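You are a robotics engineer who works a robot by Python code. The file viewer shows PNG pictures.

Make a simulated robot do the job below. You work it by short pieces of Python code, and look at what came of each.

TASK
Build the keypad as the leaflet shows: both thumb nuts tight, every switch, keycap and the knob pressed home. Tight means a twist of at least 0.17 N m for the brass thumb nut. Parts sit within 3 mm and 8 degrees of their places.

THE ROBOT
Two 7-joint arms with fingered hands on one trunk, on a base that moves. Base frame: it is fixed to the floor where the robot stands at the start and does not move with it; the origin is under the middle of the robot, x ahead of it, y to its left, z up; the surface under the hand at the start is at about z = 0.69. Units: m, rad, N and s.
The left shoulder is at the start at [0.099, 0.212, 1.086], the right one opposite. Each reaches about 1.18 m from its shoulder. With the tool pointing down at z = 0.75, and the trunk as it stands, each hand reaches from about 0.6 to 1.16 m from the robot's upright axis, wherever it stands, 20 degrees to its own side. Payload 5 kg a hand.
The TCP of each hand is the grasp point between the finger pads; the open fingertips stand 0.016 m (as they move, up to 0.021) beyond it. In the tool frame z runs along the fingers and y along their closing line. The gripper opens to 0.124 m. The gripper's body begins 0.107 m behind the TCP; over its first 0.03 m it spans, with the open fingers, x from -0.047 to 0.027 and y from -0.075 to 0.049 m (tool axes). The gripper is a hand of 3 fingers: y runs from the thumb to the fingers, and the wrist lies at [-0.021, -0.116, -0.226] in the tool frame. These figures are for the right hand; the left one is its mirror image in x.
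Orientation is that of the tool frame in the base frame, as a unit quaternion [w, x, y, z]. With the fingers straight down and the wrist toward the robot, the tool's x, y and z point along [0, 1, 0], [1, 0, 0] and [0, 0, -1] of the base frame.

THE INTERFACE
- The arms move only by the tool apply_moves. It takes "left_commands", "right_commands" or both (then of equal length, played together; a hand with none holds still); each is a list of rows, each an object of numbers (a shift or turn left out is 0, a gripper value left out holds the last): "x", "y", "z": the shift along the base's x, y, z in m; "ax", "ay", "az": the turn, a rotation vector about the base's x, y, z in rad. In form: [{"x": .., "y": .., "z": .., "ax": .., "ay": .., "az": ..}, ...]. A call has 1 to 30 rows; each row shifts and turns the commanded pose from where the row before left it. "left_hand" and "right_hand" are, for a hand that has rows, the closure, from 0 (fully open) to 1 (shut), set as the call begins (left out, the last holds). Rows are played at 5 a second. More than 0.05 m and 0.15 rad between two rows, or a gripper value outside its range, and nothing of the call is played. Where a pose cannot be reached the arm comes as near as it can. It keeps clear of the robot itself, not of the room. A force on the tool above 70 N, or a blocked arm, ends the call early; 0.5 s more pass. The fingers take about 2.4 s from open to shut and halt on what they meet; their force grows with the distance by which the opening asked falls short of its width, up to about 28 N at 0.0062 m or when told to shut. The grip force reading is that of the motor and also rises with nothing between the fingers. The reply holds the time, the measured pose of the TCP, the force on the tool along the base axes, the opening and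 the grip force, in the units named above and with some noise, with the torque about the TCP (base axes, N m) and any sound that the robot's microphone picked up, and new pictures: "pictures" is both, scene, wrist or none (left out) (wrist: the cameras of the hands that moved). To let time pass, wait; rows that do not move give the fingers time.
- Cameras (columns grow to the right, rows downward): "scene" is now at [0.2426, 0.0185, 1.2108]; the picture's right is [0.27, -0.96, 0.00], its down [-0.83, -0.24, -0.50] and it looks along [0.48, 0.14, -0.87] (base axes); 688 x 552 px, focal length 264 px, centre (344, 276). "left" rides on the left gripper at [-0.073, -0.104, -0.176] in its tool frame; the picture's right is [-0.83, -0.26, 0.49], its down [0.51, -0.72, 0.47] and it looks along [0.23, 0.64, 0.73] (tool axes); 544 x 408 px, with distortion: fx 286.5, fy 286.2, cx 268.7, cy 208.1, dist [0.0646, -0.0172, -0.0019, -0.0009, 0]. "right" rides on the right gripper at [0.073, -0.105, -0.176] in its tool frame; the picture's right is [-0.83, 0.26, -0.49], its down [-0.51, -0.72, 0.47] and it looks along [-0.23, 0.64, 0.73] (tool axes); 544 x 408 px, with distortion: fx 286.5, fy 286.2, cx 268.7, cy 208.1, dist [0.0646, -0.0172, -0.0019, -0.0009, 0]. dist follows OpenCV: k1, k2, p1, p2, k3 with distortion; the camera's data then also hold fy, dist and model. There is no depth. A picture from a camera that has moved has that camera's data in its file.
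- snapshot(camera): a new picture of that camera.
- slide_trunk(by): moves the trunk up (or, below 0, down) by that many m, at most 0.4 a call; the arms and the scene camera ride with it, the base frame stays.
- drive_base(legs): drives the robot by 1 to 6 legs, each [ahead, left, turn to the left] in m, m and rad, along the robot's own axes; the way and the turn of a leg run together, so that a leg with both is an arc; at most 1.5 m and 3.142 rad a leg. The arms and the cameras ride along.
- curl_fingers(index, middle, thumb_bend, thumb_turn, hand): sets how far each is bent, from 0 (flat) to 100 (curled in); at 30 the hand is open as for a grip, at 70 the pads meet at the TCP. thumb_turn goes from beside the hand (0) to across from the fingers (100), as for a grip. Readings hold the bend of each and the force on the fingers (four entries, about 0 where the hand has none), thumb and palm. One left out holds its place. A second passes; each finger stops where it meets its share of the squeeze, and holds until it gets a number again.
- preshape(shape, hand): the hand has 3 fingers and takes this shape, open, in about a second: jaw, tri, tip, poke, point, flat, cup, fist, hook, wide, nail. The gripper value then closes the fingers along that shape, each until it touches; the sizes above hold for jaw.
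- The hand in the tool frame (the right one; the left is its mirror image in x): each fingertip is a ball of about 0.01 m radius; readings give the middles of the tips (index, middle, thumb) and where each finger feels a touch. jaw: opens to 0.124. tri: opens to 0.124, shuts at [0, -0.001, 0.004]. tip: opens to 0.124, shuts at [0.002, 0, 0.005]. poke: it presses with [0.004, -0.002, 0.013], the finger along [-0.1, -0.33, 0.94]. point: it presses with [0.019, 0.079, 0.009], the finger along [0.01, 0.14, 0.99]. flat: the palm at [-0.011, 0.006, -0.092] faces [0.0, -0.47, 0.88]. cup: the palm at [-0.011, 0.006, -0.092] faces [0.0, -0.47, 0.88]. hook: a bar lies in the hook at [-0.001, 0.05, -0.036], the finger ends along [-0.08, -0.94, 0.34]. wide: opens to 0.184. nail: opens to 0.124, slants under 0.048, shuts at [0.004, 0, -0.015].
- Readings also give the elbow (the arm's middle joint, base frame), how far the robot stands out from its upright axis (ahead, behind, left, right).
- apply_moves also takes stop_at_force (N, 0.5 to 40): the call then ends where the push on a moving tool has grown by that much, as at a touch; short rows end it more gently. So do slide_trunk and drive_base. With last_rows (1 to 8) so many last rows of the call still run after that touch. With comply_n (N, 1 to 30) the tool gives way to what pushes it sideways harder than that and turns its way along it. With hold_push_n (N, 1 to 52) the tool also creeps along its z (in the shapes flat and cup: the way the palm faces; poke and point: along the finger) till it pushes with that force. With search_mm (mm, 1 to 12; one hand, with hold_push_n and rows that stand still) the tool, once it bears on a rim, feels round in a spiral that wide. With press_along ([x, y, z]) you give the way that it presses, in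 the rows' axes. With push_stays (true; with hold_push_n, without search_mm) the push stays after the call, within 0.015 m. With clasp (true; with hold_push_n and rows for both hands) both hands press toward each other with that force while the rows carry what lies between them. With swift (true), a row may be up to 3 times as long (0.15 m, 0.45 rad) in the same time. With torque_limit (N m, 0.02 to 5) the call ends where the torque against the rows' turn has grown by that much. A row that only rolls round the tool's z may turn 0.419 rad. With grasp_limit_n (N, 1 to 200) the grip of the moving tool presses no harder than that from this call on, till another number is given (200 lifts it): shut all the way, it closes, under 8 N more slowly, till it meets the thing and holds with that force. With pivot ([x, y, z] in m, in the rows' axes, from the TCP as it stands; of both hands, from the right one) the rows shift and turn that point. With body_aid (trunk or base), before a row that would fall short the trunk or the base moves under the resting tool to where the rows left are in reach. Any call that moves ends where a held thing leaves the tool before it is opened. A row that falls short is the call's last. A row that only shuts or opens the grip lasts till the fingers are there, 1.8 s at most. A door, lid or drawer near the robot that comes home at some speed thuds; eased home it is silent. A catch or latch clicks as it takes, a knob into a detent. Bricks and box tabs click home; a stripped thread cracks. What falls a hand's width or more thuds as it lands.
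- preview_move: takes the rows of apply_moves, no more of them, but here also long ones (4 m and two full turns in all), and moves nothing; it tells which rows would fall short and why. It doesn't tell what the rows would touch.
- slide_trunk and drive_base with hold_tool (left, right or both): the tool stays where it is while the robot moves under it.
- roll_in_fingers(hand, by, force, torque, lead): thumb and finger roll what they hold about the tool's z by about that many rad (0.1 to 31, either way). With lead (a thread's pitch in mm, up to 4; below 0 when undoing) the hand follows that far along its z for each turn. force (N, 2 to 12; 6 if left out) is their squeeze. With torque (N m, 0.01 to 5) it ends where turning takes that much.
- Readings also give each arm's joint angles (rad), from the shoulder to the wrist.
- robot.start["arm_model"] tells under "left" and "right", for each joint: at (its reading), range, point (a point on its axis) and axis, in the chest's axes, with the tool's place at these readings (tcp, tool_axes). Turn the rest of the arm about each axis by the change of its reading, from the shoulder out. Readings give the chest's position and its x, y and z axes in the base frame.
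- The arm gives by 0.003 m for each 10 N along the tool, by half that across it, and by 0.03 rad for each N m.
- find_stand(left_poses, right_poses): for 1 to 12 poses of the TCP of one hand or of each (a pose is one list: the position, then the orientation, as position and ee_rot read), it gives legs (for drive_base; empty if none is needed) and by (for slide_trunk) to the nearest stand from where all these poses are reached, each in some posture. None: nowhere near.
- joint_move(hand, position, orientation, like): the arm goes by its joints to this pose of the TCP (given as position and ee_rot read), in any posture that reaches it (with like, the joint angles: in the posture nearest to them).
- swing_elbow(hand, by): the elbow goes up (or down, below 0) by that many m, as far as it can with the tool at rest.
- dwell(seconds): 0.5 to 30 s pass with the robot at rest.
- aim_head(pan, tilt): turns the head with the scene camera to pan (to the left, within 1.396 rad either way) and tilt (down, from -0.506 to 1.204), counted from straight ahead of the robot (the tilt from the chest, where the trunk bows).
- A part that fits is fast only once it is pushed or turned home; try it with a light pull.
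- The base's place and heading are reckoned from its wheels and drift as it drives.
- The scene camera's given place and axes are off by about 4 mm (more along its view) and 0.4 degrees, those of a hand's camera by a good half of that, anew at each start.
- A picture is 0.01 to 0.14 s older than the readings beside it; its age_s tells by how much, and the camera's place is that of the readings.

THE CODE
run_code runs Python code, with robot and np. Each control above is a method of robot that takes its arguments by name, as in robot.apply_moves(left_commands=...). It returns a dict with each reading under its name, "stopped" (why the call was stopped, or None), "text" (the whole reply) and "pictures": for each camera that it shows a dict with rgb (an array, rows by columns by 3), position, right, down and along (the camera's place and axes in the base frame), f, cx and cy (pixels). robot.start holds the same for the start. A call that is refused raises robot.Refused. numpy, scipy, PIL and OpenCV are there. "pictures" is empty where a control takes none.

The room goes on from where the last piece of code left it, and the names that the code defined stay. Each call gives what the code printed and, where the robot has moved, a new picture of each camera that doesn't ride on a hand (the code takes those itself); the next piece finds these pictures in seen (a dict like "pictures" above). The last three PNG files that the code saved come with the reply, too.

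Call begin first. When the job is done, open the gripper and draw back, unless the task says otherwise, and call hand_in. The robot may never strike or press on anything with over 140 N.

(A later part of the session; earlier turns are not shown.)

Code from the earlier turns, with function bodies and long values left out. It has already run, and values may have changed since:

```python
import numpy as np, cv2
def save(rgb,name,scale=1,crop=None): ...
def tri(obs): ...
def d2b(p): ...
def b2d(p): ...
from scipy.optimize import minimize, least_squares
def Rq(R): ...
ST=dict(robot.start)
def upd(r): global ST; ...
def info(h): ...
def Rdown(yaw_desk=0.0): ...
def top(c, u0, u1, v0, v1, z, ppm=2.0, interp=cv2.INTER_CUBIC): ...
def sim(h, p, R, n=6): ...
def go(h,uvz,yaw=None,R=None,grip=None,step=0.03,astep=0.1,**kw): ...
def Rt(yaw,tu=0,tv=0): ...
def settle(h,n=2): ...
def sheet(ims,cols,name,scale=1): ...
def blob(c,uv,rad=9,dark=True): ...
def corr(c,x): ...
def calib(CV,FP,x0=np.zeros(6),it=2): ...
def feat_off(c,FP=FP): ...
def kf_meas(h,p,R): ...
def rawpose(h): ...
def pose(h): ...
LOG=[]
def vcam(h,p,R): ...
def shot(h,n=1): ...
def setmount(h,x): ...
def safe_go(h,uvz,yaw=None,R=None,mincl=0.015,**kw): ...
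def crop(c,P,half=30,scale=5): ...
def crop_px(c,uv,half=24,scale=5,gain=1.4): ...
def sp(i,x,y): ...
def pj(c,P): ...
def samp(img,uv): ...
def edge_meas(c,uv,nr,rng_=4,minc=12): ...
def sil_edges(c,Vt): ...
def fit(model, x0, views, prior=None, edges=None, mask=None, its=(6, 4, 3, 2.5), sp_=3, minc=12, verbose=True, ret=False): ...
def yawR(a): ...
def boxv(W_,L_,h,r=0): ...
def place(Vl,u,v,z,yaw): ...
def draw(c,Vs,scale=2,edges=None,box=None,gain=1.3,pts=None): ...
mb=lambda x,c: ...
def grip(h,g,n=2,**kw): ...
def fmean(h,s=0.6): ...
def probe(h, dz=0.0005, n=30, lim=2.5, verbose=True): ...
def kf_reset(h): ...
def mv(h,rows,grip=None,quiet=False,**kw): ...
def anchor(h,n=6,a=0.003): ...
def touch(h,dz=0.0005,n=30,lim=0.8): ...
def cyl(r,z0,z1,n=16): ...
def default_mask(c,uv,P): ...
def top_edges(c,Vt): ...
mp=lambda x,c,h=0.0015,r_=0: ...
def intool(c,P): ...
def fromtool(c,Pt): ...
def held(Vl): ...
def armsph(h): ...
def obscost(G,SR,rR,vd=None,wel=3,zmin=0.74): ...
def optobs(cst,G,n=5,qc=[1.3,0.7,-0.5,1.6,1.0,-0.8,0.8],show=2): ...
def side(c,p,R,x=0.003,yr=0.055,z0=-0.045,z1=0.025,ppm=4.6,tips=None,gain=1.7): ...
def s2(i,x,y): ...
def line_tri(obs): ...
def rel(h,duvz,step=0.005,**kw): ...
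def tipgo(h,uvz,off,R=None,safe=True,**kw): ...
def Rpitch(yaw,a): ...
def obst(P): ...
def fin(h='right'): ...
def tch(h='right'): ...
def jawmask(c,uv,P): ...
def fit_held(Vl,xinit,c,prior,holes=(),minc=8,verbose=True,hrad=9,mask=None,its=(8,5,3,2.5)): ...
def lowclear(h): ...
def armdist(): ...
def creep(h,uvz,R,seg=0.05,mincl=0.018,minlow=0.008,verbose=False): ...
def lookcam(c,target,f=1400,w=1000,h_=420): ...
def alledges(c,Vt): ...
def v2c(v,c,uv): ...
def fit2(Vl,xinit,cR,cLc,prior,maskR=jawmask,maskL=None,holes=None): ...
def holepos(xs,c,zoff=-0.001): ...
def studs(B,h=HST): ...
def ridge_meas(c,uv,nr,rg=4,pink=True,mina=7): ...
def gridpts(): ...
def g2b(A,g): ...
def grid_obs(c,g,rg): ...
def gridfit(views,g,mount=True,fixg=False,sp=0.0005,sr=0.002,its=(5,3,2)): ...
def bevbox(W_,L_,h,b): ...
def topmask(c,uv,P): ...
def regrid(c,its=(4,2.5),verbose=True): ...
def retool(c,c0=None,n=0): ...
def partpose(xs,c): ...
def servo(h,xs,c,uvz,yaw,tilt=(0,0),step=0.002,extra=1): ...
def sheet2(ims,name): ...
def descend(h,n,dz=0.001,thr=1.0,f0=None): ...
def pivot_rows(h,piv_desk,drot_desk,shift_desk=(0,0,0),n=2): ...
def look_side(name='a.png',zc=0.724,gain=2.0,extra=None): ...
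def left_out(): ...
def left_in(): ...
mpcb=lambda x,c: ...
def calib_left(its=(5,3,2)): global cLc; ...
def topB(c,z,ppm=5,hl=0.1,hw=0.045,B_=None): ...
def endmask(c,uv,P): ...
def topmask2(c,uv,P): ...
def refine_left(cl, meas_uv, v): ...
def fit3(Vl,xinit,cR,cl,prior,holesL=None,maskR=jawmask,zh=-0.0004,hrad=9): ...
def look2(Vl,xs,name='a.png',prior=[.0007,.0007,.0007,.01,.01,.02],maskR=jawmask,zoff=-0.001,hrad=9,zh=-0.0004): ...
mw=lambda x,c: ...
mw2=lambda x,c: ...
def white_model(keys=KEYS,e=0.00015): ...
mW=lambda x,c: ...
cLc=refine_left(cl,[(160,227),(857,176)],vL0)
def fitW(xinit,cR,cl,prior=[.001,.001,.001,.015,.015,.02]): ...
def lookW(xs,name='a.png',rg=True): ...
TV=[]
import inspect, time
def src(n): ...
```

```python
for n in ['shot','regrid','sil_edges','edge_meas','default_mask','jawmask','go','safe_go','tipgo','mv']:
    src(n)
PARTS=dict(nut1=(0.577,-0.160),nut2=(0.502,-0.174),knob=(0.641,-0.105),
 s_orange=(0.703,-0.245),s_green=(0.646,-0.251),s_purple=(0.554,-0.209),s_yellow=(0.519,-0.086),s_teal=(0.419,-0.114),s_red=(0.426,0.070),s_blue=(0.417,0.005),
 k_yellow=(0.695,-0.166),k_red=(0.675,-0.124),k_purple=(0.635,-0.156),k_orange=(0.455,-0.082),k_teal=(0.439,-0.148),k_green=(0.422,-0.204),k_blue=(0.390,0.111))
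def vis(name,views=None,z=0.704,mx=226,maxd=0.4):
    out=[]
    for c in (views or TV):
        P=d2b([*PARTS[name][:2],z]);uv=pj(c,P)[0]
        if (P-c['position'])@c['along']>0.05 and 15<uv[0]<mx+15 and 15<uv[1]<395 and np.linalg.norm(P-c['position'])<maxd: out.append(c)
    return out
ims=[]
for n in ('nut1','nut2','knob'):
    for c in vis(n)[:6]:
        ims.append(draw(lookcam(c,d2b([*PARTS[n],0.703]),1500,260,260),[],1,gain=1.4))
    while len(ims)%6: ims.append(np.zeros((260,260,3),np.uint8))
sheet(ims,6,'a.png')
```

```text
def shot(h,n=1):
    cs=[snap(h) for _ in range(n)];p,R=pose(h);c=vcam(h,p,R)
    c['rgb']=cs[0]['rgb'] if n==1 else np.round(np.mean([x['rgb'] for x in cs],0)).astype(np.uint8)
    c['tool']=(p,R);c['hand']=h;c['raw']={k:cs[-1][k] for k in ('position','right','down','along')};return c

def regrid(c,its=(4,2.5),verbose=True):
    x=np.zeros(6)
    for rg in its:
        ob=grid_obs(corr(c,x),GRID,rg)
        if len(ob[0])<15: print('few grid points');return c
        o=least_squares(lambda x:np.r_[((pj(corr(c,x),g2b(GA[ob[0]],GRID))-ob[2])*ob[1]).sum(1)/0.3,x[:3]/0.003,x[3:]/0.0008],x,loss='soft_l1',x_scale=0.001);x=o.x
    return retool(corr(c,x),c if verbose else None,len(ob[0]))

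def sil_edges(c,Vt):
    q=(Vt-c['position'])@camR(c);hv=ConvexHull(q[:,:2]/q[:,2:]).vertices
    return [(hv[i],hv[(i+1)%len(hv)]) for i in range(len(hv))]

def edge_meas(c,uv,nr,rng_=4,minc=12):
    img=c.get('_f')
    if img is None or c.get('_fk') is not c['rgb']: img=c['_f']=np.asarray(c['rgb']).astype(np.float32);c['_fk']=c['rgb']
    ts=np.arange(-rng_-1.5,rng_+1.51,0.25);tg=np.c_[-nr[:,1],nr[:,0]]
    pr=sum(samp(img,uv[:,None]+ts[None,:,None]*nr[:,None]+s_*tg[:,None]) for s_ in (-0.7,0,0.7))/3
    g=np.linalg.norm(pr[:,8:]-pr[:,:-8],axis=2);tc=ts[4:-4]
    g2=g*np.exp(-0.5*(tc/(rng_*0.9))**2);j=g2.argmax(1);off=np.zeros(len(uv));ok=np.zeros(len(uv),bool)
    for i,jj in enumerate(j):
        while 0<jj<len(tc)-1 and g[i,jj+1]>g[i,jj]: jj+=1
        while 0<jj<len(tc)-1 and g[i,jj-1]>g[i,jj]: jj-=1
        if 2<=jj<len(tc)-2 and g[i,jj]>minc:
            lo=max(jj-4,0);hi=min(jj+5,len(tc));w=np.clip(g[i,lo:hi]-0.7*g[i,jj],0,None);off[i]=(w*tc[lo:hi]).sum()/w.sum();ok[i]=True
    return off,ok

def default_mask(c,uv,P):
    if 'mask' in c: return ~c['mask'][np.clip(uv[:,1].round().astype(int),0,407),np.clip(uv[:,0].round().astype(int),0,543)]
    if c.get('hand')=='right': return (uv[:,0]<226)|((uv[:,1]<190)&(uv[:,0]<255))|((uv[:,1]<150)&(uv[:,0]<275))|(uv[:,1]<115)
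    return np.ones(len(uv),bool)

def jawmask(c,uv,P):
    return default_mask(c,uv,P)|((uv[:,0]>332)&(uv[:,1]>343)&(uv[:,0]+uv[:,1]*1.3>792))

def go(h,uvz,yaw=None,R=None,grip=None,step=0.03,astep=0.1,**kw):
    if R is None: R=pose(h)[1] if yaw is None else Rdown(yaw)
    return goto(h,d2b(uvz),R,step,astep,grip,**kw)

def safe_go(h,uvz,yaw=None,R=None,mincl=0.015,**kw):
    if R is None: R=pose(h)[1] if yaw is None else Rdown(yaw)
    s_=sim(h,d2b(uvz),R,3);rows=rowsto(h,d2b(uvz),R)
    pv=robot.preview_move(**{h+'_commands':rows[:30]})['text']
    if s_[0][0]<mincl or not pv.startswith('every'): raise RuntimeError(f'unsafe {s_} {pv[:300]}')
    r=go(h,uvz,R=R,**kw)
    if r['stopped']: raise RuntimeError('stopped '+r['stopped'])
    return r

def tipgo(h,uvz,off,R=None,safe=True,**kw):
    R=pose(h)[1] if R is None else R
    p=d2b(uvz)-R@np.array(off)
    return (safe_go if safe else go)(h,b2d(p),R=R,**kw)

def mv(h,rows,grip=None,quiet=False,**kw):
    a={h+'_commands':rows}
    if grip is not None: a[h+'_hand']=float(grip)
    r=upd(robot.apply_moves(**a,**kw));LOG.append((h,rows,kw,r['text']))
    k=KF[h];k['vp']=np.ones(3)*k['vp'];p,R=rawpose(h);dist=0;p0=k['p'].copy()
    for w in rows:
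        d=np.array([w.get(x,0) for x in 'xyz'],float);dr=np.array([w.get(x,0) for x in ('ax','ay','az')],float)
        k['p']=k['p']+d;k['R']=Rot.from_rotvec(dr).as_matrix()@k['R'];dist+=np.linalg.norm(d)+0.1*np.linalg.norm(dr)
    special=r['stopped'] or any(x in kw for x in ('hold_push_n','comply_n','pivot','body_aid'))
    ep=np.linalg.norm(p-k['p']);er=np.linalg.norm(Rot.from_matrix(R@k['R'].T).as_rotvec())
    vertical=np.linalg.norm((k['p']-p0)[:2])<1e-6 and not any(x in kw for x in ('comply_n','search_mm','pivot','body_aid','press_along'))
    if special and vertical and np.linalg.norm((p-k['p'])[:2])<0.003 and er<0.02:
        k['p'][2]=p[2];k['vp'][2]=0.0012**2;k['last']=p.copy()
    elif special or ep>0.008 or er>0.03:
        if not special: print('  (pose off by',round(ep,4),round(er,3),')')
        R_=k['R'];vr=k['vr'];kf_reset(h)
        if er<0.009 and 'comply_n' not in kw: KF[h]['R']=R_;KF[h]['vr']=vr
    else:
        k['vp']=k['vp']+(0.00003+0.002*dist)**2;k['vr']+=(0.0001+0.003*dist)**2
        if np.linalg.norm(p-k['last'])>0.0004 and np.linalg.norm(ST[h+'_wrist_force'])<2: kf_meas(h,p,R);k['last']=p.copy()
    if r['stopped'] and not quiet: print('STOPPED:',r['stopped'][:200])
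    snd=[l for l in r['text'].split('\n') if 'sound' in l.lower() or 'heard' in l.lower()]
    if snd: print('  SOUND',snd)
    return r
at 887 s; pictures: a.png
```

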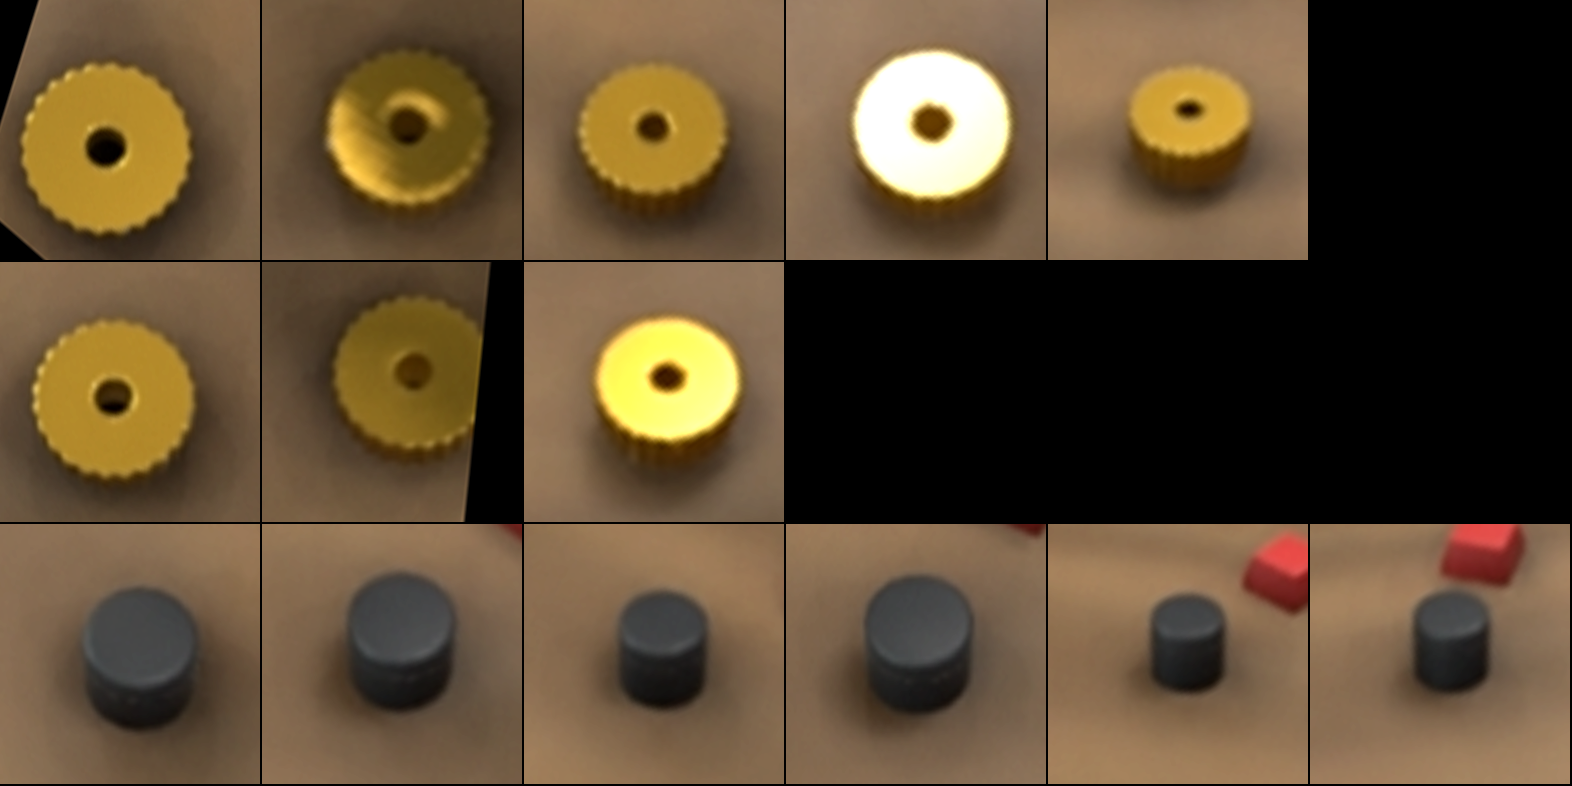

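```python
for n in ('nut1','nut2'):
    vs=vis(n);obs=[]
    for c in vs:
        uv=pj(c,d2b([*PARTS[n],0.708]))[0]
        b=blob(c,uv,6)
        if b is not None: obs.append((c,b))
    P=tri(obs);P=P[0] if isinstance(P,tuple) else P
    print(n,b2d(P),[np.round(pj(c,P)[0]-b,2).tolist() for c,b in obs])
mc=lambda x,c:place(cyl(x[3],0,x[4],24)-[0,0,x[4]],x[0],x[1],x[2],0)
XN={}
for n in ('nut1','nut2'):
    XN[n]=fit(mc,[*PARTS[n],0.708,0.012,0.010],vis(n),prior=[0.01,0.01,0.005,0.005,0.005],minc=10)
XN['knob']=fit(mc,[*PARTS['knob'],0.713,0.009,0.015],vis('knob'),prior=[0.01,0.01,0.005,0.005,0.005],minc=10)
ims=[]
for n in ('nut1','nut2','knob'):
    for c in vis(n)[:6]:
        ims.append(draw(lookcam(c,d2b([*PARTS[n],0.703]),1500,260,260),[mc(XN[n],c)],1,gain=1.4))
    while len(ims)%6: ims.append(np.zeros((260,260,3),np.uint8))
sheet(ims,6,'a.png')
ims=[]
for n in [k for k in PARTS if k[0]=='s']:
    vs=sorted(vis(n),key=lambda c:np.linalg.norm(c['position']-d2b([*PARTS[n],0.7])))
    for c in vs[:6]:
        ims.append(draw(lookcam(c,d2b([*PARTS[n],0.703]),1500,200,200),[],1,gain=1.6))
    while len(ims)%6: ims.append(np.zeros((200,200,3),np.uint8))
sheet(ims,6,'b.png')
```

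```text
nut1 [ 0.5729 -0.1622  0.7129] [[-0.01, -0.16], [0.05, 0.12]]
nut2 [ 0.2922 -0.146   1.0416] [[0.0, -0.0]]
fit n 116 med|e| 0.42 inl 0.77 [ 0.5744 -0.1613  0.7094  0.012  -0.001 ]
fit n 78 med|e| 0.30 inl 0.82 [ 0.4987 -0.1747  0.709   0.0119  0.0003]
fit n 171 med|e| 0.28 inl 0.79 [ 0.6407 -0.1073  0.7143  0.0087  0.0161]
at 887 s; pictures: a.png, b.png
```

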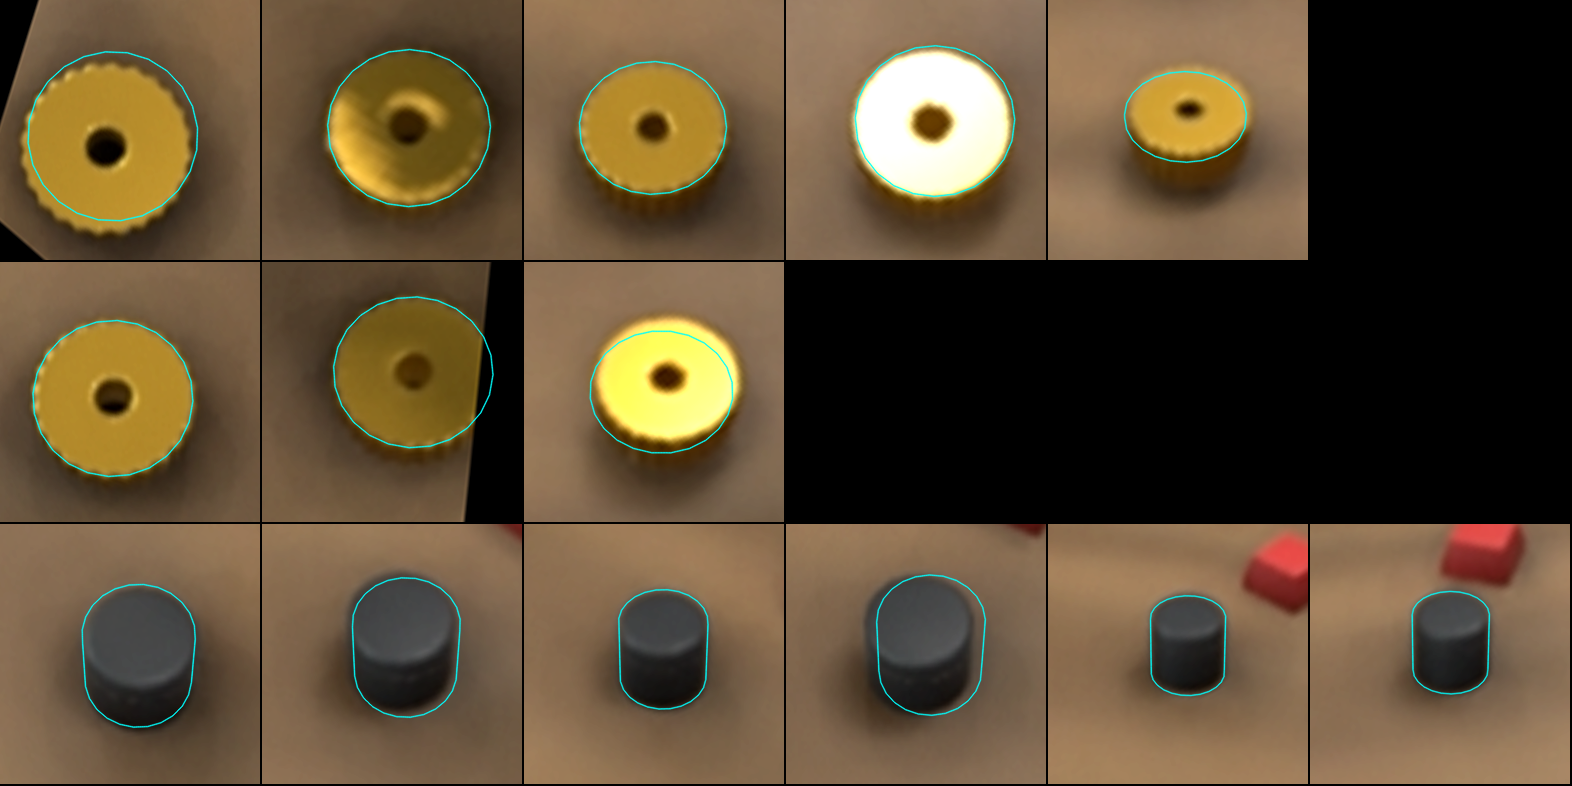

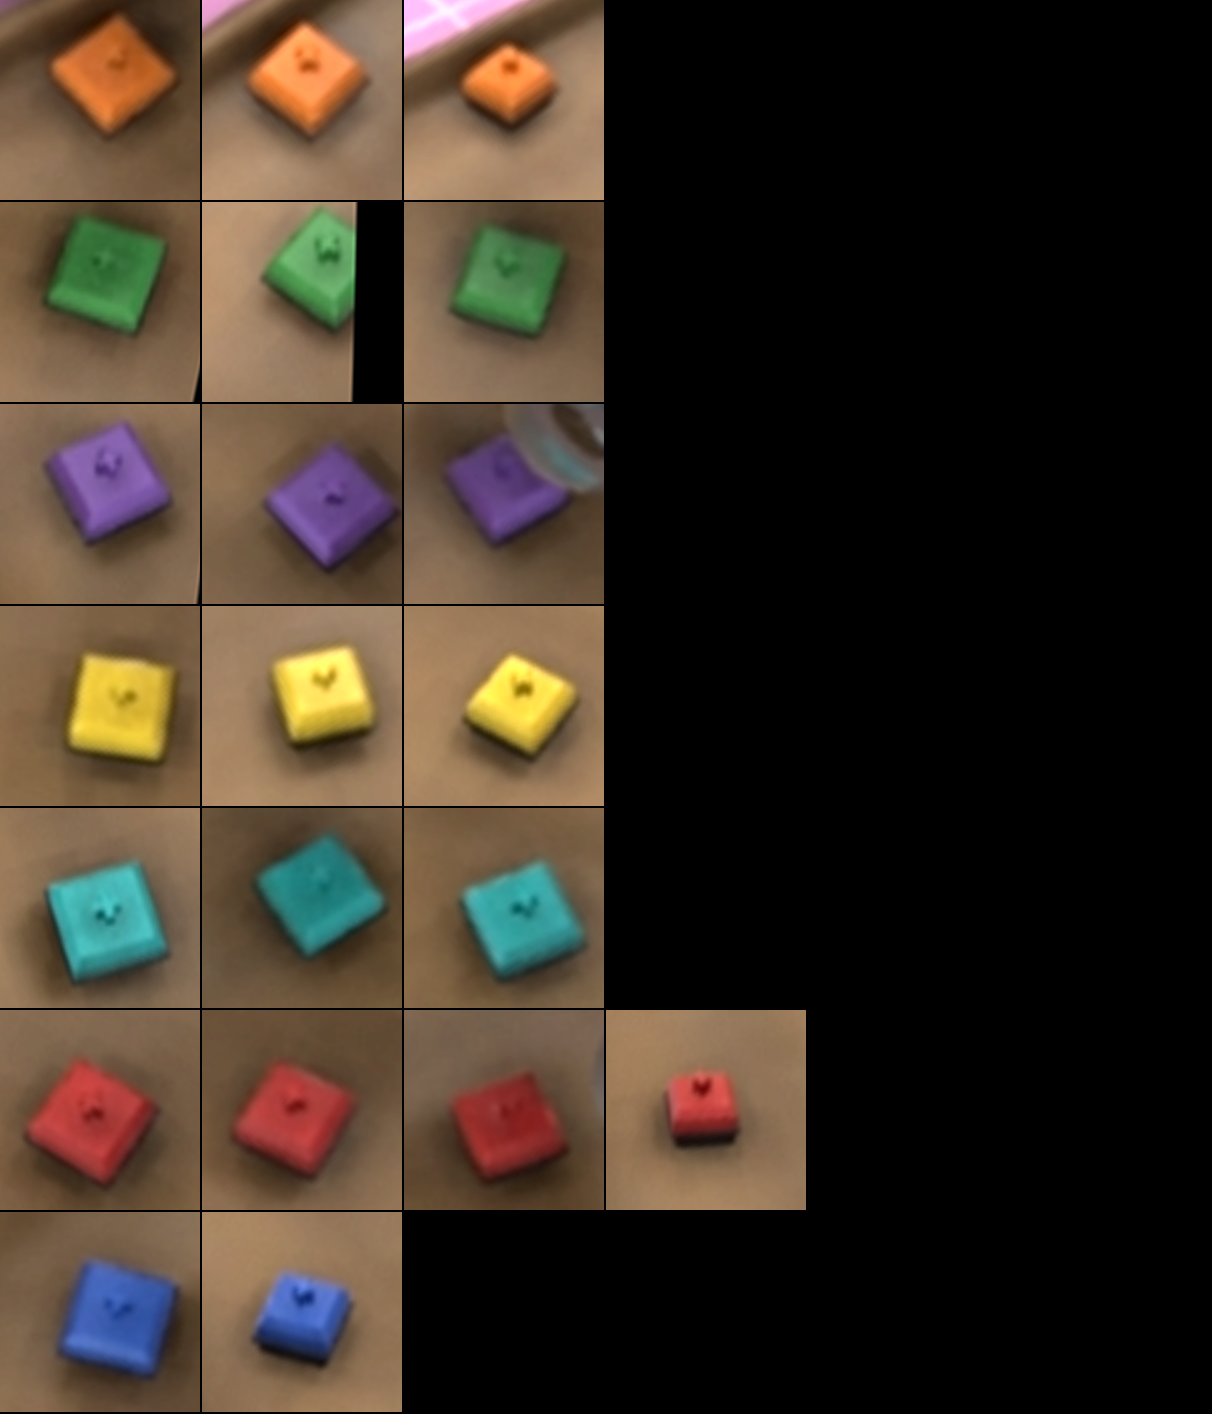

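```python
rel('right',[0,0,0.03],0.02)
creep('right',[0.60,-0.15,0.785],Rdown(-0.1),seg=0.1)
creep('right',[0.78,-0.20,0.78],Rdown(-0.1),seg=0.1)
info('right')
left_in();calib_left()
cl=shot('left',3)
for k in ('position','right','down','along'): cl[k]=cLc[k]
save(np.clip(cl['rgb']*1.5,0,255),'a.png',2)
ims=[]
for n in PARTS:
    P=d2b([*PARTS[n],0.703]);uv=pj(cl,P)[0]
    if (P-cl['position'])@cl['along']>0.03 and 5<uv[0]<540 and 5<uv[1]<404:
        print(n,uv,np.linalg.norm(P-cl['position']));ims.append(draw(lookcam(cl,P,1800,300,300),[],1,gain=1.8))
sheet(ims,4,'b.png')
```

```text
3 [ 0.6   -0.15   0.785] (np.float64(0.082), 'bolster', 'fore') (0.04, 'tip') 0.354 [ 0.1927 -0.4928  1.0269]
2 [ 0.78 -0.2   0.78] (np.float64(0.07), 'peg', 'hand') (0.035, 'tip') 0.433 [ 0.2768 -0.4227  1.0278]
right t 894.4 desk [ 0.7802 -0.1998  0.7799] base [0.8032 0.0587 0.7799] F [0.3, -0.1, 1.1] gap 0.0202 ff [0.0, 0.0, 0.0, 0.0, 0.0, 0.0] elbow [ 0.2768 -0.4227  1.0278] q [1.862, 0.712, -1.363, 1.379, 0.904, -1.058, 0.805] (np.float64(0.07), 'peg', 'hand')
3 [0.52 0.08 1.  ] (np.float64(0.089), 'stand', 'tip') (0.156, 'upper') 0.188 [0.3355 0.5309 0.9492]
2 [0.62 0.   0.88] (np.float64(0.116), 'stand', 'hand') (0.087, 'upper') 0.063 [0.3146 0.4952 0.877 ]
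5 [0.7615 0.0058 0.7908] (np.float64(0.028), 'stand', 'fore') (0.039, 'cam') 0.077 [0.3256 0.4645 0.8671]
left cal n 209 [ 2.1  0.8  1.6 -0.4  1.5 -1.5] 0.06795883030298319
Traceback (most recent call last):
  File "code114", line 14, in <module>
    sheet(ims,4,'b.png')
    ~~~~~^^^^^^^^^^^^^^^
  File "code33", line 22, in sheet
    h_=max(i.shape[0] for i in ims);w=max(i.shape[1] for i in ims);rows=(len(ims)+cols-1)//cols
ValueError: max() iterable argument is empty
at 906 s; pictures: scene, a.png
```

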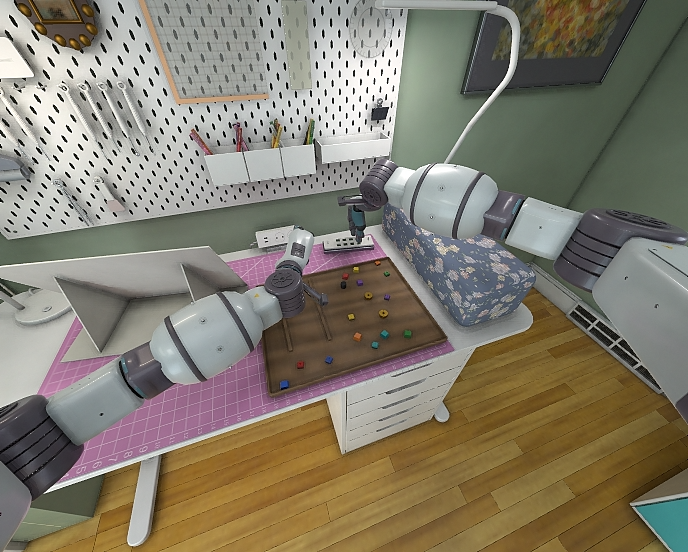

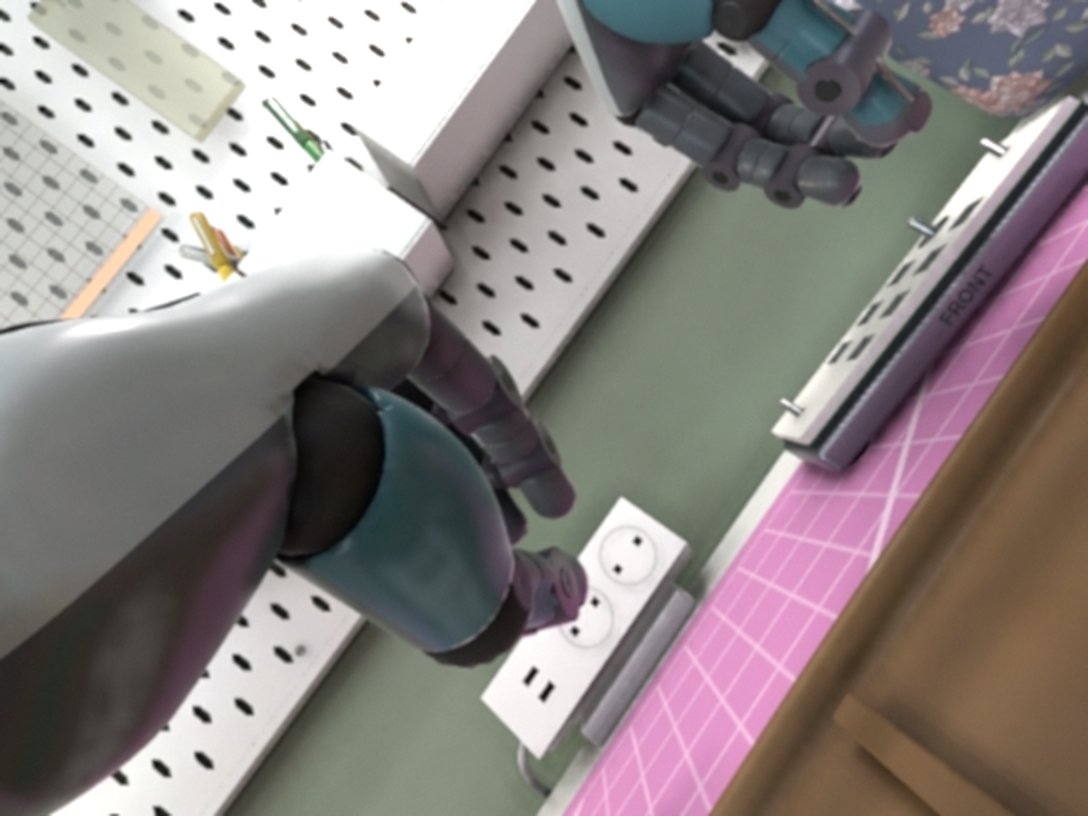

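```python
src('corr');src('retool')
ZF=0.6975
def frus(a,b,z0,z1,zf=None):
    sq=np.array([[1,1],[1,-1],[-1,-1],[-1,1]])/2
    Vs=[np.c_[sq*b,np.full(4,z1)],np.c_[sq*a,np.full(4,z0)]]
    if zf is not None: Vs.append(np.c_[sq*a,np.full(4,zf)])
    return np.vstack(Vs)
def seg(c,n,z=0.706,half=0.02,ppm=5):
    u,v=PARTS[n][:2];im=top(c,u-half,u+half,v-half,v+half,z,ppm)
    lab=cv2.cvtColor(im,cv2.COLOR_RGB2LAB).astype(float);N=im.shape[0]
    bg=np.median(np.vstack([lab[:8].reshape(-1,3),lab[-8:].reshape(-1,3),lab[:,:8].reshape(-1,3),lab[:,-8:].reshape(-1,3)]),0)
    fg=np.median(lab[N//2-12:N//2+12,N//2-12:N//2+12].reshape(-1,3),0)
    d=(fg-bg)[1:];t=((lab-bg)[...,1:]@d)/(d@d);m=(t>0.5).astype(np.uint8)
    nl,L=cv2.connectedComponents(m);k=np.bincount(L[N//2-12:N//2+12,N//2-12:N//2+12].ravel(),minlength=nl)[1:].argmax()+1
    pts=np.argwhere(L==k)[:,::-1].astype(np.float32);(cx,cy),(w,h_),ang=cv2.minAreaRect(pts)
    yaw=(-np.radians(ang)+np.pi/4)%(np.pi/2)-np.pi/4
    return u+half-(cy+.5)/ppm/1000,v+half-(cx+.5)/ppm/1000,yaw,w/ppm,h_/ppm
EST={}
for n in PARTS:
    if n[1]!='_': continue
    vs=sorted(vis(n,mx=205),key=lambda c:np.linalg.norm(c['position']-d2b([*PARTS[n][:2],0.7])))
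    r=[seg(c,n) for c in vs[:3]];print(n,np.round(r,4).tolist());EST[n]=np.array(r[0][:3])
```

```text
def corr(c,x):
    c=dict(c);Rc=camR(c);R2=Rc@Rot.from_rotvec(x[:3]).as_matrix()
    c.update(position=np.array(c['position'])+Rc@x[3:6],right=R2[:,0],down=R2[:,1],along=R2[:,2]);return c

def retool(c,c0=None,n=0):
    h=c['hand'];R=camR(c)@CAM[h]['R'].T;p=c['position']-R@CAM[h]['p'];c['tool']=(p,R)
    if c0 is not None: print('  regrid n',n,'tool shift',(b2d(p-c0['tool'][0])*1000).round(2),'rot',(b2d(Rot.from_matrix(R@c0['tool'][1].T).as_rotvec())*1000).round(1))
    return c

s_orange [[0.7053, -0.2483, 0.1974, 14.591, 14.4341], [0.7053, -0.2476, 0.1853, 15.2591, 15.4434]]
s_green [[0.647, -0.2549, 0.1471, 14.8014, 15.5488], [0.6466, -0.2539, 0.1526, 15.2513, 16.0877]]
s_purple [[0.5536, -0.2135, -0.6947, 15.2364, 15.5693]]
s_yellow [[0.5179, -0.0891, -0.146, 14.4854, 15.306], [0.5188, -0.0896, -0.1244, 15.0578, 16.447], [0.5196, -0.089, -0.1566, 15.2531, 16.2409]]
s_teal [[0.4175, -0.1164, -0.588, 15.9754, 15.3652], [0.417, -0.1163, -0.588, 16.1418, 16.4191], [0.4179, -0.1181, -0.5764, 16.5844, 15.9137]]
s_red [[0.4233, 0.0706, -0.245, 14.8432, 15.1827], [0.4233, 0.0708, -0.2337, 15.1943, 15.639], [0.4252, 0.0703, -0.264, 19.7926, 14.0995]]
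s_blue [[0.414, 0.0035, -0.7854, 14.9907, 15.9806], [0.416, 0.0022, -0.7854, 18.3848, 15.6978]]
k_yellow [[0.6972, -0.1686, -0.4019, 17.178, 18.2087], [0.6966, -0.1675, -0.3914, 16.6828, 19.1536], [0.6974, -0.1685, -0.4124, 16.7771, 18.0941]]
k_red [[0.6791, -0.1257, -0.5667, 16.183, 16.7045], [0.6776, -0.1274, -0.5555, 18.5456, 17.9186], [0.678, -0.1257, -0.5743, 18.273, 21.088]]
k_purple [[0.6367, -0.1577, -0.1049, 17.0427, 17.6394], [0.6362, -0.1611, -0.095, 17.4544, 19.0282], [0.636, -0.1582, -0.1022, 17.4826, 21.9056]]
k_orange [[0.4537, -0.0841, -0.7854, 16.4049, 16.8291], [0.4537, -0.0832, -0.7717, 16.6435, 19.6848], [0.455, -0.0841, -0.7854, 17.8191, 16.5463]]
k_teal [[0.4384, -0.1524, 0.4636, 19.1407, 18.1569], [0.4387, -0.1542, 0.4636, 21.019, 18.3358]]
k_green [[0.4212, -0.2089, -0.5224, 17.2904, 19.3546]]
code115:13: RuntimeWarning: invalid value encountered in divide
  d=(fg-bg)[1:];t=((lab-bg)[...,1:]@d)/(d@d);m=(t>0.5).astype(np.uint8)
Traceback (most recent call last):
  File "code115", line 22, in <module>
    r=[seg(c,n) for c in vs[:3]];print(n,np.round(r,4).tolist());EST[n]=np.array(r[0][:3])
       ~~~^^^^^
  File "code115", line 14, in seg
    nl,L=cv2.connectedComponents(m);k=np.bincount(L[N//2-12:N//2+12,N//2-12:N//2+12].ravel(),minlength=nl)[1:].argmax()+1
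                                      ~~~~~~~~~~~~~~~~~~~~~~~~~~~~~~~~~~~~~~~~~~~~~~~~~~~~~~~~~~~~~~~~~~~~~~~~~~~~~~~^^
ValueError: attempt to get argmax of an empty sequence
at 906 s; pictures: none, as the robot has not moved
```

```python
from scipy.sparse import lil_matrix
for c in TV:
    P=d2b([0.39,0.111,0.706]);print(pj(c,P)[0].round(), end=' ')
print()
PARTS['k_blue']=(0.390,0.111)
vs=vis('k_blue',mx=205);ims=[top(c,0.36,0.42,0.08,0.14,0.706,5) for c in vs];sheet(ims,4,'a.png')
```

```text
[-107674.   51913.] [-113062.   30135.] [54978.  8496.] [-10386.   9352.] [ 8661561. -1871552.] [1071.  425.] [-68452570.  57532478.] [-281.  194.] [151. 185.] [39. 31.] [-205.  346.] [  1. 272.] [148. 234.] [174. 299.]
at 906 s; pictures: a.png
```

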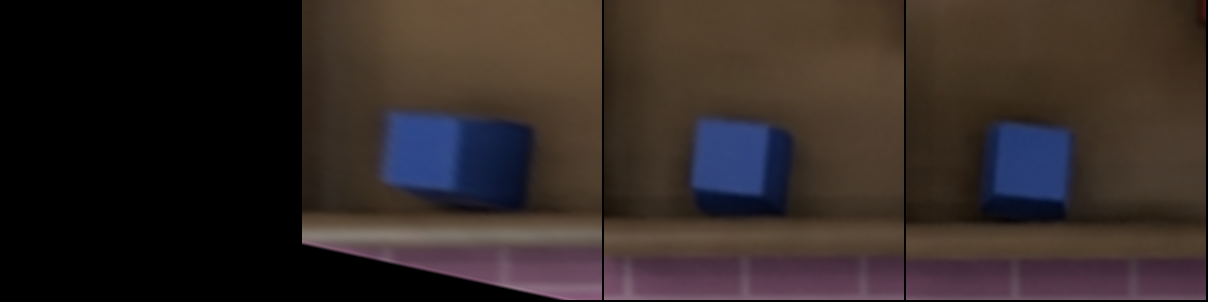

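```python
def vis(name,views=None,z=0.704,mx=215,maxd=0.42):
    out=[]
    for c in (views or TV):
        P=d2b([*PARTS[name][:2],z]);uv=pj(c,P)[0];d=P-c['position'];L=np.linalg.norm(d)
        if d@c['along']/L>0.63 and 12<uv[0]<mx and 12<uv[1]<395 and L<maxd: out.append(c)
    return out
EST['k_blue']=np.array([0.386,0.112,-0.1])
for n in XN: EST[n]=np.array([XN[n][0],XN[n][1],0.])
for n in EST: PARTS[n]=tuple(EST[n][:2])
DIM=dict(sa=0.0156,sb=0.0125,sz0=0.006,sz1=0.010,szf=0.005,ka=0.018,kb=0.014,kh=0.010,nr=0.012,nh=0.012,br=0.0087,bh=0.016,zf=ZF)
def shape(n,d):
    if n[:2]=='s_': return frus(d['sa'],d['sb'],d['sz0'],d['sz1'],d['szf'])
    if n[:2]=='k_': return frus(d['ka'],d['kb'],0,d['kh'])
    if n[:3]=='nut': return cyl(d['nr'],d['nh']-0.0003,d['nh'],24)
    return cyl(d['br'],0,d['bh'],24)
def edge_obs(c,Vt,rg,minc=10,mask=None,sp_=2.5):
    E=sil_edges(c,Vt);uvv=pj(c,Vt);A=[];B_=[];T=[]
    for a,b in E:
        L=np.linalg.norm(uvv[a]-uvv[b])
        if L<1.2: continue
        n=int(max(1,(L-3)//sp_+1)) if L>6 else 1
        for t in (np.linspace(1.8/L,1-1.8/L,n) if n>1 else [0.5]): A.append(a);B_.append(b);T.append(t)
    A=np.array(A);B_=np.array(B_);T=np.array(T)[:,None]
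    P=Vt[A]*(1-T)+Vt[B_]*T;uv=pj(c,P);d=pj(c,P+(Vt[B_]-Vt[A])*0.01)-uv;d/=np.linalg.norm(d,axis=1,keepdims=True);nr=np.c_[d[:,1],-d[:,0]]
    ok=(uv[:,0]>4)&(uv[:,1]>4)&(uv[:,0]<539)&(uv[:,1]<403)&(mask or default_mask)(c,uv,P)
    if ok.sum()==0: return None
    off,o2=edge_meas(c,uv[ok],nr[ok],rg,minc);i=np.where(ok)[0][o2]
    return (A[i],B_[i],T[i],nr[i],uv[i]+nr[i]*off[o2][:,None]) if len(i) else None
def bundle(views,EST,DIM,its=(4,3,2,2),XV=None):
    names=list(EST);dk=list(DIM);nv=len(views);XV=np.zeros((nv,6)) if XV is None else XV
    x=np.r_[[DIM[k] for k in dk],np.ravel([EST[n] for n in names]),XV.ravel()];x0=x.copy();nd=len(dk);npn=len(names)
    pri=np.r_[[0.0005 if k=='zf' else 0.003 for k in dk],np.tile([0.01,0.01,0.2],npn),np.tile([0.004]*3+[0.0008]*3,nv)];x0[nd+3*npn:]=0
    un=lambda x:(dict(zip(dk,x[:nd])),x[nd:nd+3*npn].reshape(-1,3),x[nd+3*npn:].reshape(-1,6))
    pairs=[(i,j) for j,n in enumerate(names) for i,c in enumerate(views) if any(c is k for k in vis(n,views))]
    for rg in its:
        d,e,xv=un(x);cs=[corr(c,xv[i]) for i,c in enumerate(views)];data=[]
        for i,j in pairs:
            o=edge_obs(cs[i],place(shape(names[j],d),e[j,0],e[j,1],d['zf'],e[j,2]),rg)
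            if o is not None: data.append((i,j,o))
        def f(x):
            d,e,xv=un(x);cs=[corr(c,xv[i]) for i,c in enumerate(views)];Vs=[place(shape(n,d),e[j,0],e[j,1],d['zf'],e[j,2]) for j,n in enumerate(names)];r=[]
            for i,j,(A,B_,T,nr,m) in data: r.append(((pj(cs[i],Vs[j][A]*(1-T)+Vs[j][B_]*T)-m)*nr).sum(1))
            return np.r_[np.concatenate(r),(x-x0)/pri*0.4]
        N=sum(len(o[0]) for _,_,o in data);S=lil_matrix((N+len(x),len(x)),dtype=int);k=0
        for i,j,o in data:
            m=len(o[0]);S[k:k+m,:nd]=1;S[k:k+m,nd+3*j:nd+3*j+3]=1;S[k:k+m,nd+3*npn+6*i:nd+3*npn+6*i+6]=1;k+=m
        for k in range(len(x)): S[N+k,k]=1
        o=least_squares(f,x,loss='soft_l1',f_scale=0.4,x_scale=pri*0.3,jac_sparsity=S,max_nfev=25);x=o.x
        print(rg,N,np.median(np.abs(o.fun[:N])).round(3),{k:round(v*1000,2) for k,v in un(x)[0].items()})
    d,e,xv=un(x);return dict(zip(names,e)),d,xv
t0=time.time();EST2,DIM2,XV=bundle(TV,EST,DIM);print(time.time()-t0)
print((XV*1000).round(1));print({k:v.round(4).tolist() for k,v in EST2.items()})
TVc=[corr(c,XV[i]) for i,c in enumerate(TV)]
ims=[]
for n in EST2:
    vs=sorted(vis(n,TVc),key=lambda c:c['position'][2]/np.linalg.norm(c['position']-d2b([*PARTS[n],0.7])))
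    for c in (vs[0],vs[-1]):
        ims.append(draw(lookcam(c,d2b([*PARTS[n],0.703]),1500*np.linalg.norm(c['position']-d2b([*PARTS[n],0.7]))/0.25,190,190),[place(shape(n,DIM2),*EST2[n][:2],DIM2['zf'],EST2[n][2])],1,gain=1.6))
sheet(ims,8,'a.png')
```

```text
4 1680 0.185 {'sa': np.float64(13.84), 'sb': np.float64(11.48), 'sz0': np.float64(8.7), 'sz1': np.float64(11.75), 'szf': np.float64(5.46), 'ka': np.float64(17.38), 'kb': np.float64(14.48), 'kh': np.float64(10.41), 'nr': np.float64(11.95), 'nh': np.float64(14.1), 'br': np.float64(8.84), 'bh': np.float64(16.04), 'zf': np.float64(697.49)}
3 1658 0.153 {'sa': np.float64(13.6), 'sb': np.float64(11.82), 'sz0': np.float64(9.9), 'sz1': np.float64(12.02), 'szf': np.float64(5.99), 'ka': np.float64(17.2), 'kb': np.float64(14.68), 'kh': np.float64(10.44), 'nr': np.float64(11.79), 'nh': np.float64(14.23), 'br': np.float64(8.9), 'bh': np.float64(16.1), 'zf': np.float64(697.31)}
2 1660 0.147 {'sa': np.float64(13.63), 'sb': np.float64(12.31), 'sz0': np.float64(9.89), 'sz1': np.float64(11.71), 'szf': np.float64(6.22), 'ka': np.float64(17.18), 'kb': np.float64(14.71), 'kh': np.float64(10.4), 'nr': np.float64(11.94), 'nh': np.float64(14.26), 'br': np.float64(8.86), 'bh': np.float64(16.08), 'zf': np.float64(697.37)}
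2 1663 0.145 {'sa': np.float64(13.61), 'sb': np.float64(12.12), 'sz0': np.float64(9.97), 'sz1': np.float64(11.82), 'szf': np.float64(6.22), 'ka': np.float64(17.17), 'kb': np.float64(14.72), 'kh': np.float64(10.37), 'nr': np.float64(11.82), 'nh': np.float64(14.3), 'br': np.float64(8.86), 'bh': np.float64(16.07), 'zf': np.float64(697.42)}
38.083343505859375
[[  4.8   1.7  -0.1   0.9  -0.6  -1. ]
 [ -1.1   9.7  -2.5  -0.6  -0.6  -0.2]
 [  3.2   8.5   2.5  -1.3  -0.2   0.3]
 [ -2.1   9.2   3.3   0.1  -1.3   0.4]
 [  2.9   2.3  -4.6   0.2   0.4  -0.2]
 [  2.1   3.   -1.9   0.2  -0.2  -0.1]
 [  3.2   1.2  -0.4   1.5  -0.2   0.1]
 [  3.    1.3   1.4  -0.2   0.5   1.7]
 [  1.8   4.8  -1.9  -1.5   0.2   0.6]
 [  2.2   1.6 -10.3  -1.8  -1.2   0.3]
 [  0.8  -1.   -5.9   0.4  -0.6  -1. ]
 [ -7.3   3.5   3.9   0.9   0.3  -0.9]
 [ -6.3   0.9   2.4   0.    0.5  -0.6]
 [  0.2   0.6   0.8  -0.4   0.6   2.4]]
{'s_orange': [0.7065, -0.2503, 0.1688], 's_green': [0.6478, -0.2566, 0.1465], 's_purple': [0.555, -0.2139, -0.6688], 's_yellow': [0.5189, -0.0894, -0.136], 's_teal': [0.4178, -0.1164, -0.5796], 's_red': [0.4223, 0.0689, -0.2564], 's_blue': [0.4128, 0.0013, -0.7821], 'k_yellow': [0.6996, -0.1699, -0.4107], 'k_red': [0.6805, -0.1264, -0.57], 'k_purple': [0.6387, -0.1599, -0.1061], 'k_orange': [0.4554, -0.0842, -0.779], 'k_teal': [0.4402, -0.1522, 0.4802], 'k_green': [0.4224, -0.2099, -0.5143], 'k_blue': [0.3867, 0.1123, -0.0793], 'nut1': [0.5745, -0.1621, -0.1734], 'nut2': [0.4993, -0.1757, -0.1945], 'knob': [0.6423, -0.107, -0.1033]}
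at 906 s; pictures: a.png
```

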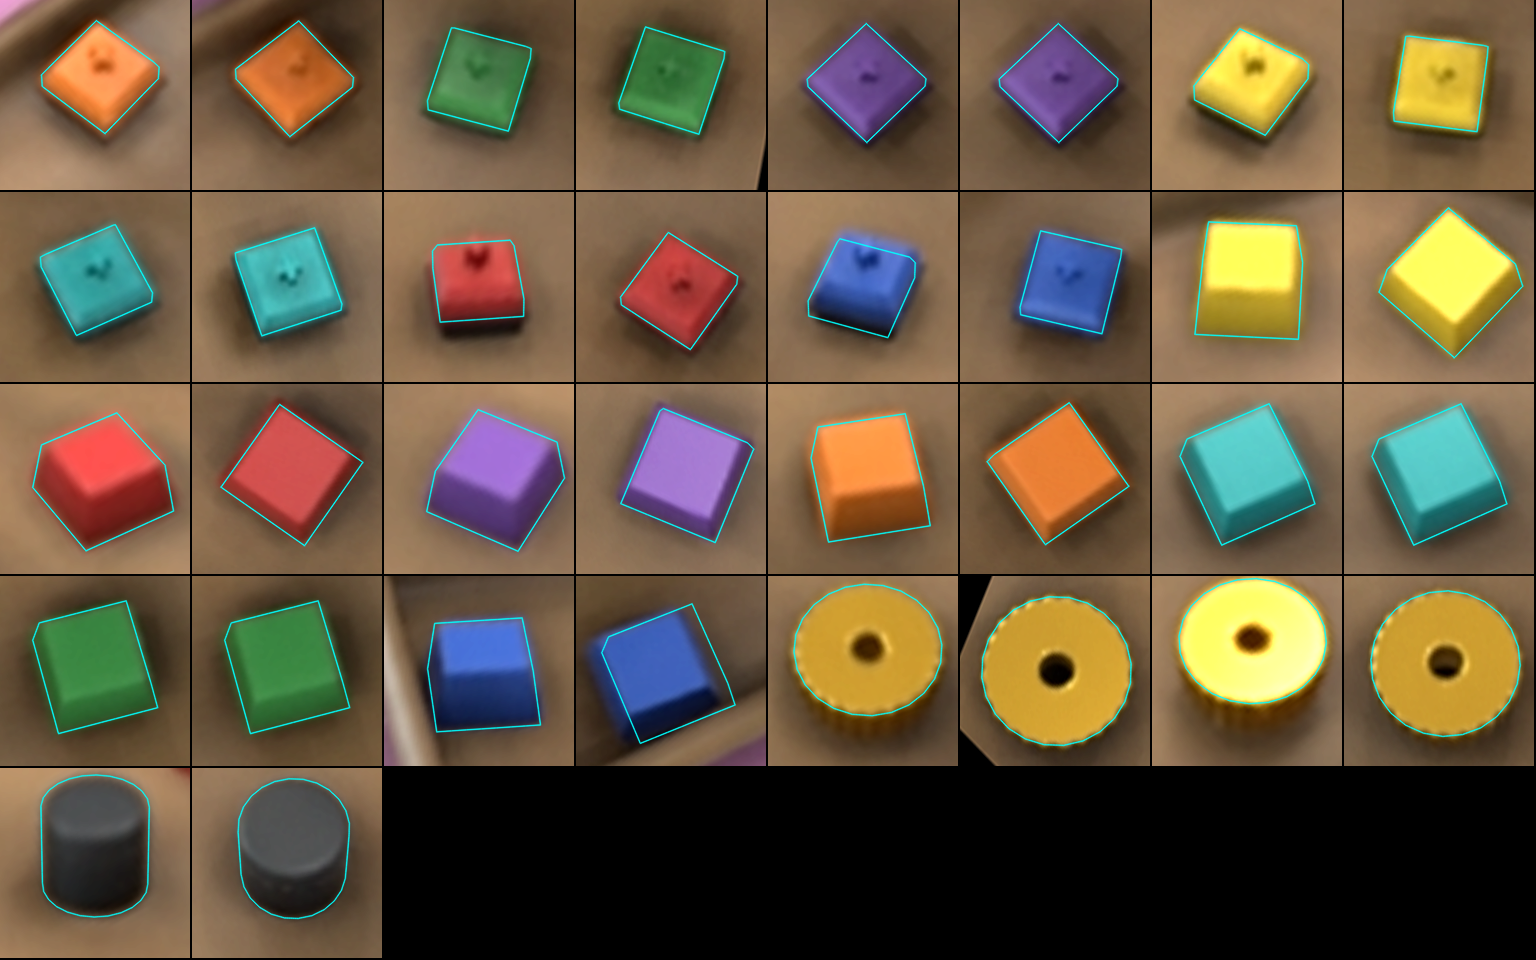

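```python
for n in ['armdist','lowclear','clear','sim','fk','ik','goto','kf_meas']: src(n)
upd(robot.preshape(shape='tip',hand='right'))
for g in (0.66,0.72,0.8,0.87):
    grip('right',g,8);print(g,ST['right_finger_gap'],(np.array(ST['right_fingertips'])*1000).round(1).tolist())
print(LOG[-1][3])
```

```text
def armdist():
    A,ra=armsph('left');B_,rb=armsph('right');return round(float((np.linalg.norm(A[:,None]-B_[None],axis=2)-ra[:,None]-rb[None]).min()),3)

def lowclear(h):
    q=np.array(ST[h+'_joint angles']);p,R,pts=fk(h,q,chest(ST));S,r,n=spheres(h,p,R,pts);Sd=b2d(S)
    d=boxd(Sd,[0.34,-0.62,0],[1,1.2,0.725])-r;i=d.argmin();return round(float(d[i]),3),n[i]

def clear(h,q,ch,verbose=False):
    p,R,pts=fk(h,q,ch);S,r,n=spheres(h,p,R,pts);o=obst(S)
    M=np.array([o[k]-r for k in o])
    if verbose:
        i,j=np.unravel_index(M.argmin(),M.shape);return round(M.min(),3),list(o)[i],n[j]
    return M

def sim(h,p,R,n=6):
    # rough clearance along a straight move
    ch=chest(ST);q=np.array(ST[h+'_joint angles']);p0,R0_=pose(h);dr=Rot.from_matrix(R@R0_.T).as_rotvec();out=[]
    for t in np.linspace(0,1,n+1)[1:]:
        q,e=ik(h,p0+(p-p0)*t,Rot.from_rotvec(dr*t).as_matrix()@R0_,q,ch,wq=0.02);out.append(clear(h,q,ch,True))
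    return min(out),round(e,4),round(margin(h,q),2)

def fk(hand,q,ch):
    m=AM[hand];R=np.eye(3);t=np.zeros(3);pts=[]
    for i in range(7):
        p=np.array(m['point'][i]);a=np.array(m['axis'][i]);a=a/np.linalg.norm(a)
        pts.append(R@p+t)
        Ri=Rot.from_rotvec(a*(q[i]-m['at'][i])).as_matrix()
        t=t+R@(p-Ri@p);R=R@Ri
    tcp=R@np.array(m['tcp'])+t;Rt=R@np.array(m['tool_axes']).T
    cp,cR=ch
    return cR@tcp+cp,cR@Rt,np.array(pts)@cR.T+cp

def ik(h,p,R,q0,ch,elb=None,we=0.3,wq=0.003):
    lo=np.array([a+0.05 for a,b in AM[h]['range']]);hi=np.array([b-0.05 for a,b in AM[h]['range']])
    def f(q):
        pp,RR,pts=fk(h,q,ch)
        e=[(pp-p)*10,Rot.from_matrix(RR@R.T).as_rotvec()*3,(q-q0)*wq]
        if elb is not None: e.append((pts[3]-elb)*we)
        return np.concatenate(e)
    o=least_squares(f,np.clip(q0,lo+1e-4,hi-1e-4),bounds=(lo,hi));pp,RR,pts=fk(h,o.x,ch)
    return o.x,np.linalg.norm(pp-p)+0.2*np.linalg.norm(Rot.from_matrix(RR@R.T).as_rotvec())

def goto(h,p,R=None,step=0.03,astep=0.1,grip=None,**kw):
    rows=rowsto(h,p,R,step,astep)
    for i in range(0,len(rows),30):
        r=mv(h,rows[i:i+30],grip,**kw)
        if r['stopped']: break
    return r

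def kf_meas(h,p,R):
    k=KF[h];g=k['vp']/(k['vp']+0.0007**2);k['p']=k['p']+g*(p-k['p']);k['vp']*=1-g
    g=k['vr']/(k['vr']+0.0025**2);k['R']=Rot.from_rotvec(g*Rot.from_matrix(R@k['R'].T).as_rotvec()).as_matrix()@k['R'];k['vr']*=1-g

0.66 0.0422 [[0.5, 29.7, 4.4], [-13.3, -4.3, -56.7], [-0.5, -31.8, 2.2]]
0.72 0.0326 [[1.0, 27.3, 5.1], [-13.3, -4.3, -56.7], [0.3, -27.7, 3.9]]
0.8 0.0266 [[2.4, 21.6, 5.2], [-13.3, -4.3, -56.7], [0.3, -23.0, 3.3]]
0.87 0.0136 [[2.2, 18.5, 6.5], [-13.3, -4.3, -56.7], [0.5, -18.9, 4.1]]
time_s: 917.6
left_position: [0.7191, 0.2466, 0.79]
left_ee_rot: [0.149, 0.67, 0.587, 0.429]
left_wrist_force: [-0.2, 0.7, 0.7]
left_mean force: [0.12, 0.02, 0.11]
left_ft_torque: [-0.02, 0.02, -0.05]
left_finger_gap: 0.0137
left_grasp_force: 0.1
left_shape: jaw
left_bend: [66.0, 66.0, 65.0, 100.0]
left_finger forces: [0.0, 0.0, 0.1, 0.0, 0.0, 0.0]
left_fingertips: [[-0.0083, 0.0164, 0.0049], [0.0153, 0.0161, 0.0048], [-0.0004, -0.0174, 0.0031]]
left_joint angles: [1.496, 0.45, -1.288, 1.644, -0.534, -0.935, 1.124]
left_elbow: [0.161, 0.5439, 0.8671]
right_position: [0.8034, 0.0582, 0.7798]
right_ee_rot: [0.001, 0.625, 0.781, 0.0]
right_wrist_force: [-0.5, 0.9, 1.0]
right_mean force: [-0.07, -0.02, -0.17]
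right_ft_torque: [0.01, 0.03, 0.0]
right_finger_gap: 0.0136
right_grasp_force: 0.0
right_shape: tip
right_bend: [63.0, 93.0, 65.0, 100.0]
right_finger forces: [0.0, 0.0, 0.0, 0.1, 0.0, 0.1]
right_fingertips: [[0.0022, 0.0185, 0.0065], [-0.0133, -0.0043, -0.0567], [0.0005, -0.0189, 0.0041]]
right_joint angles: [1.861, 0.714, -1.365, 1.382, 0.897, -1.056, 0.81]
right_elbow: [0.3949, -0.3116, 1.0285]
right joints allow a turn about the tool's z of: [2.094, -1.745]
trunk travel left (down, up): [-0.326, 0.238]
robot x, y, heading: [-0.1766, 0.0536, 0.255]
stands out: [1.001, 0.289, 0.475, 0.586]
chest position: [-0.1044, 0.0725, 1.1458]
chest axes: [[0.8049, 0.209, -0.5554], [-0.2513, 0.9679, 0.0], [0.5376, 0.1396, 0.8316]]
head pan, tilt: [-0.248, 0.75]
at 918 s; pictures: scene
```

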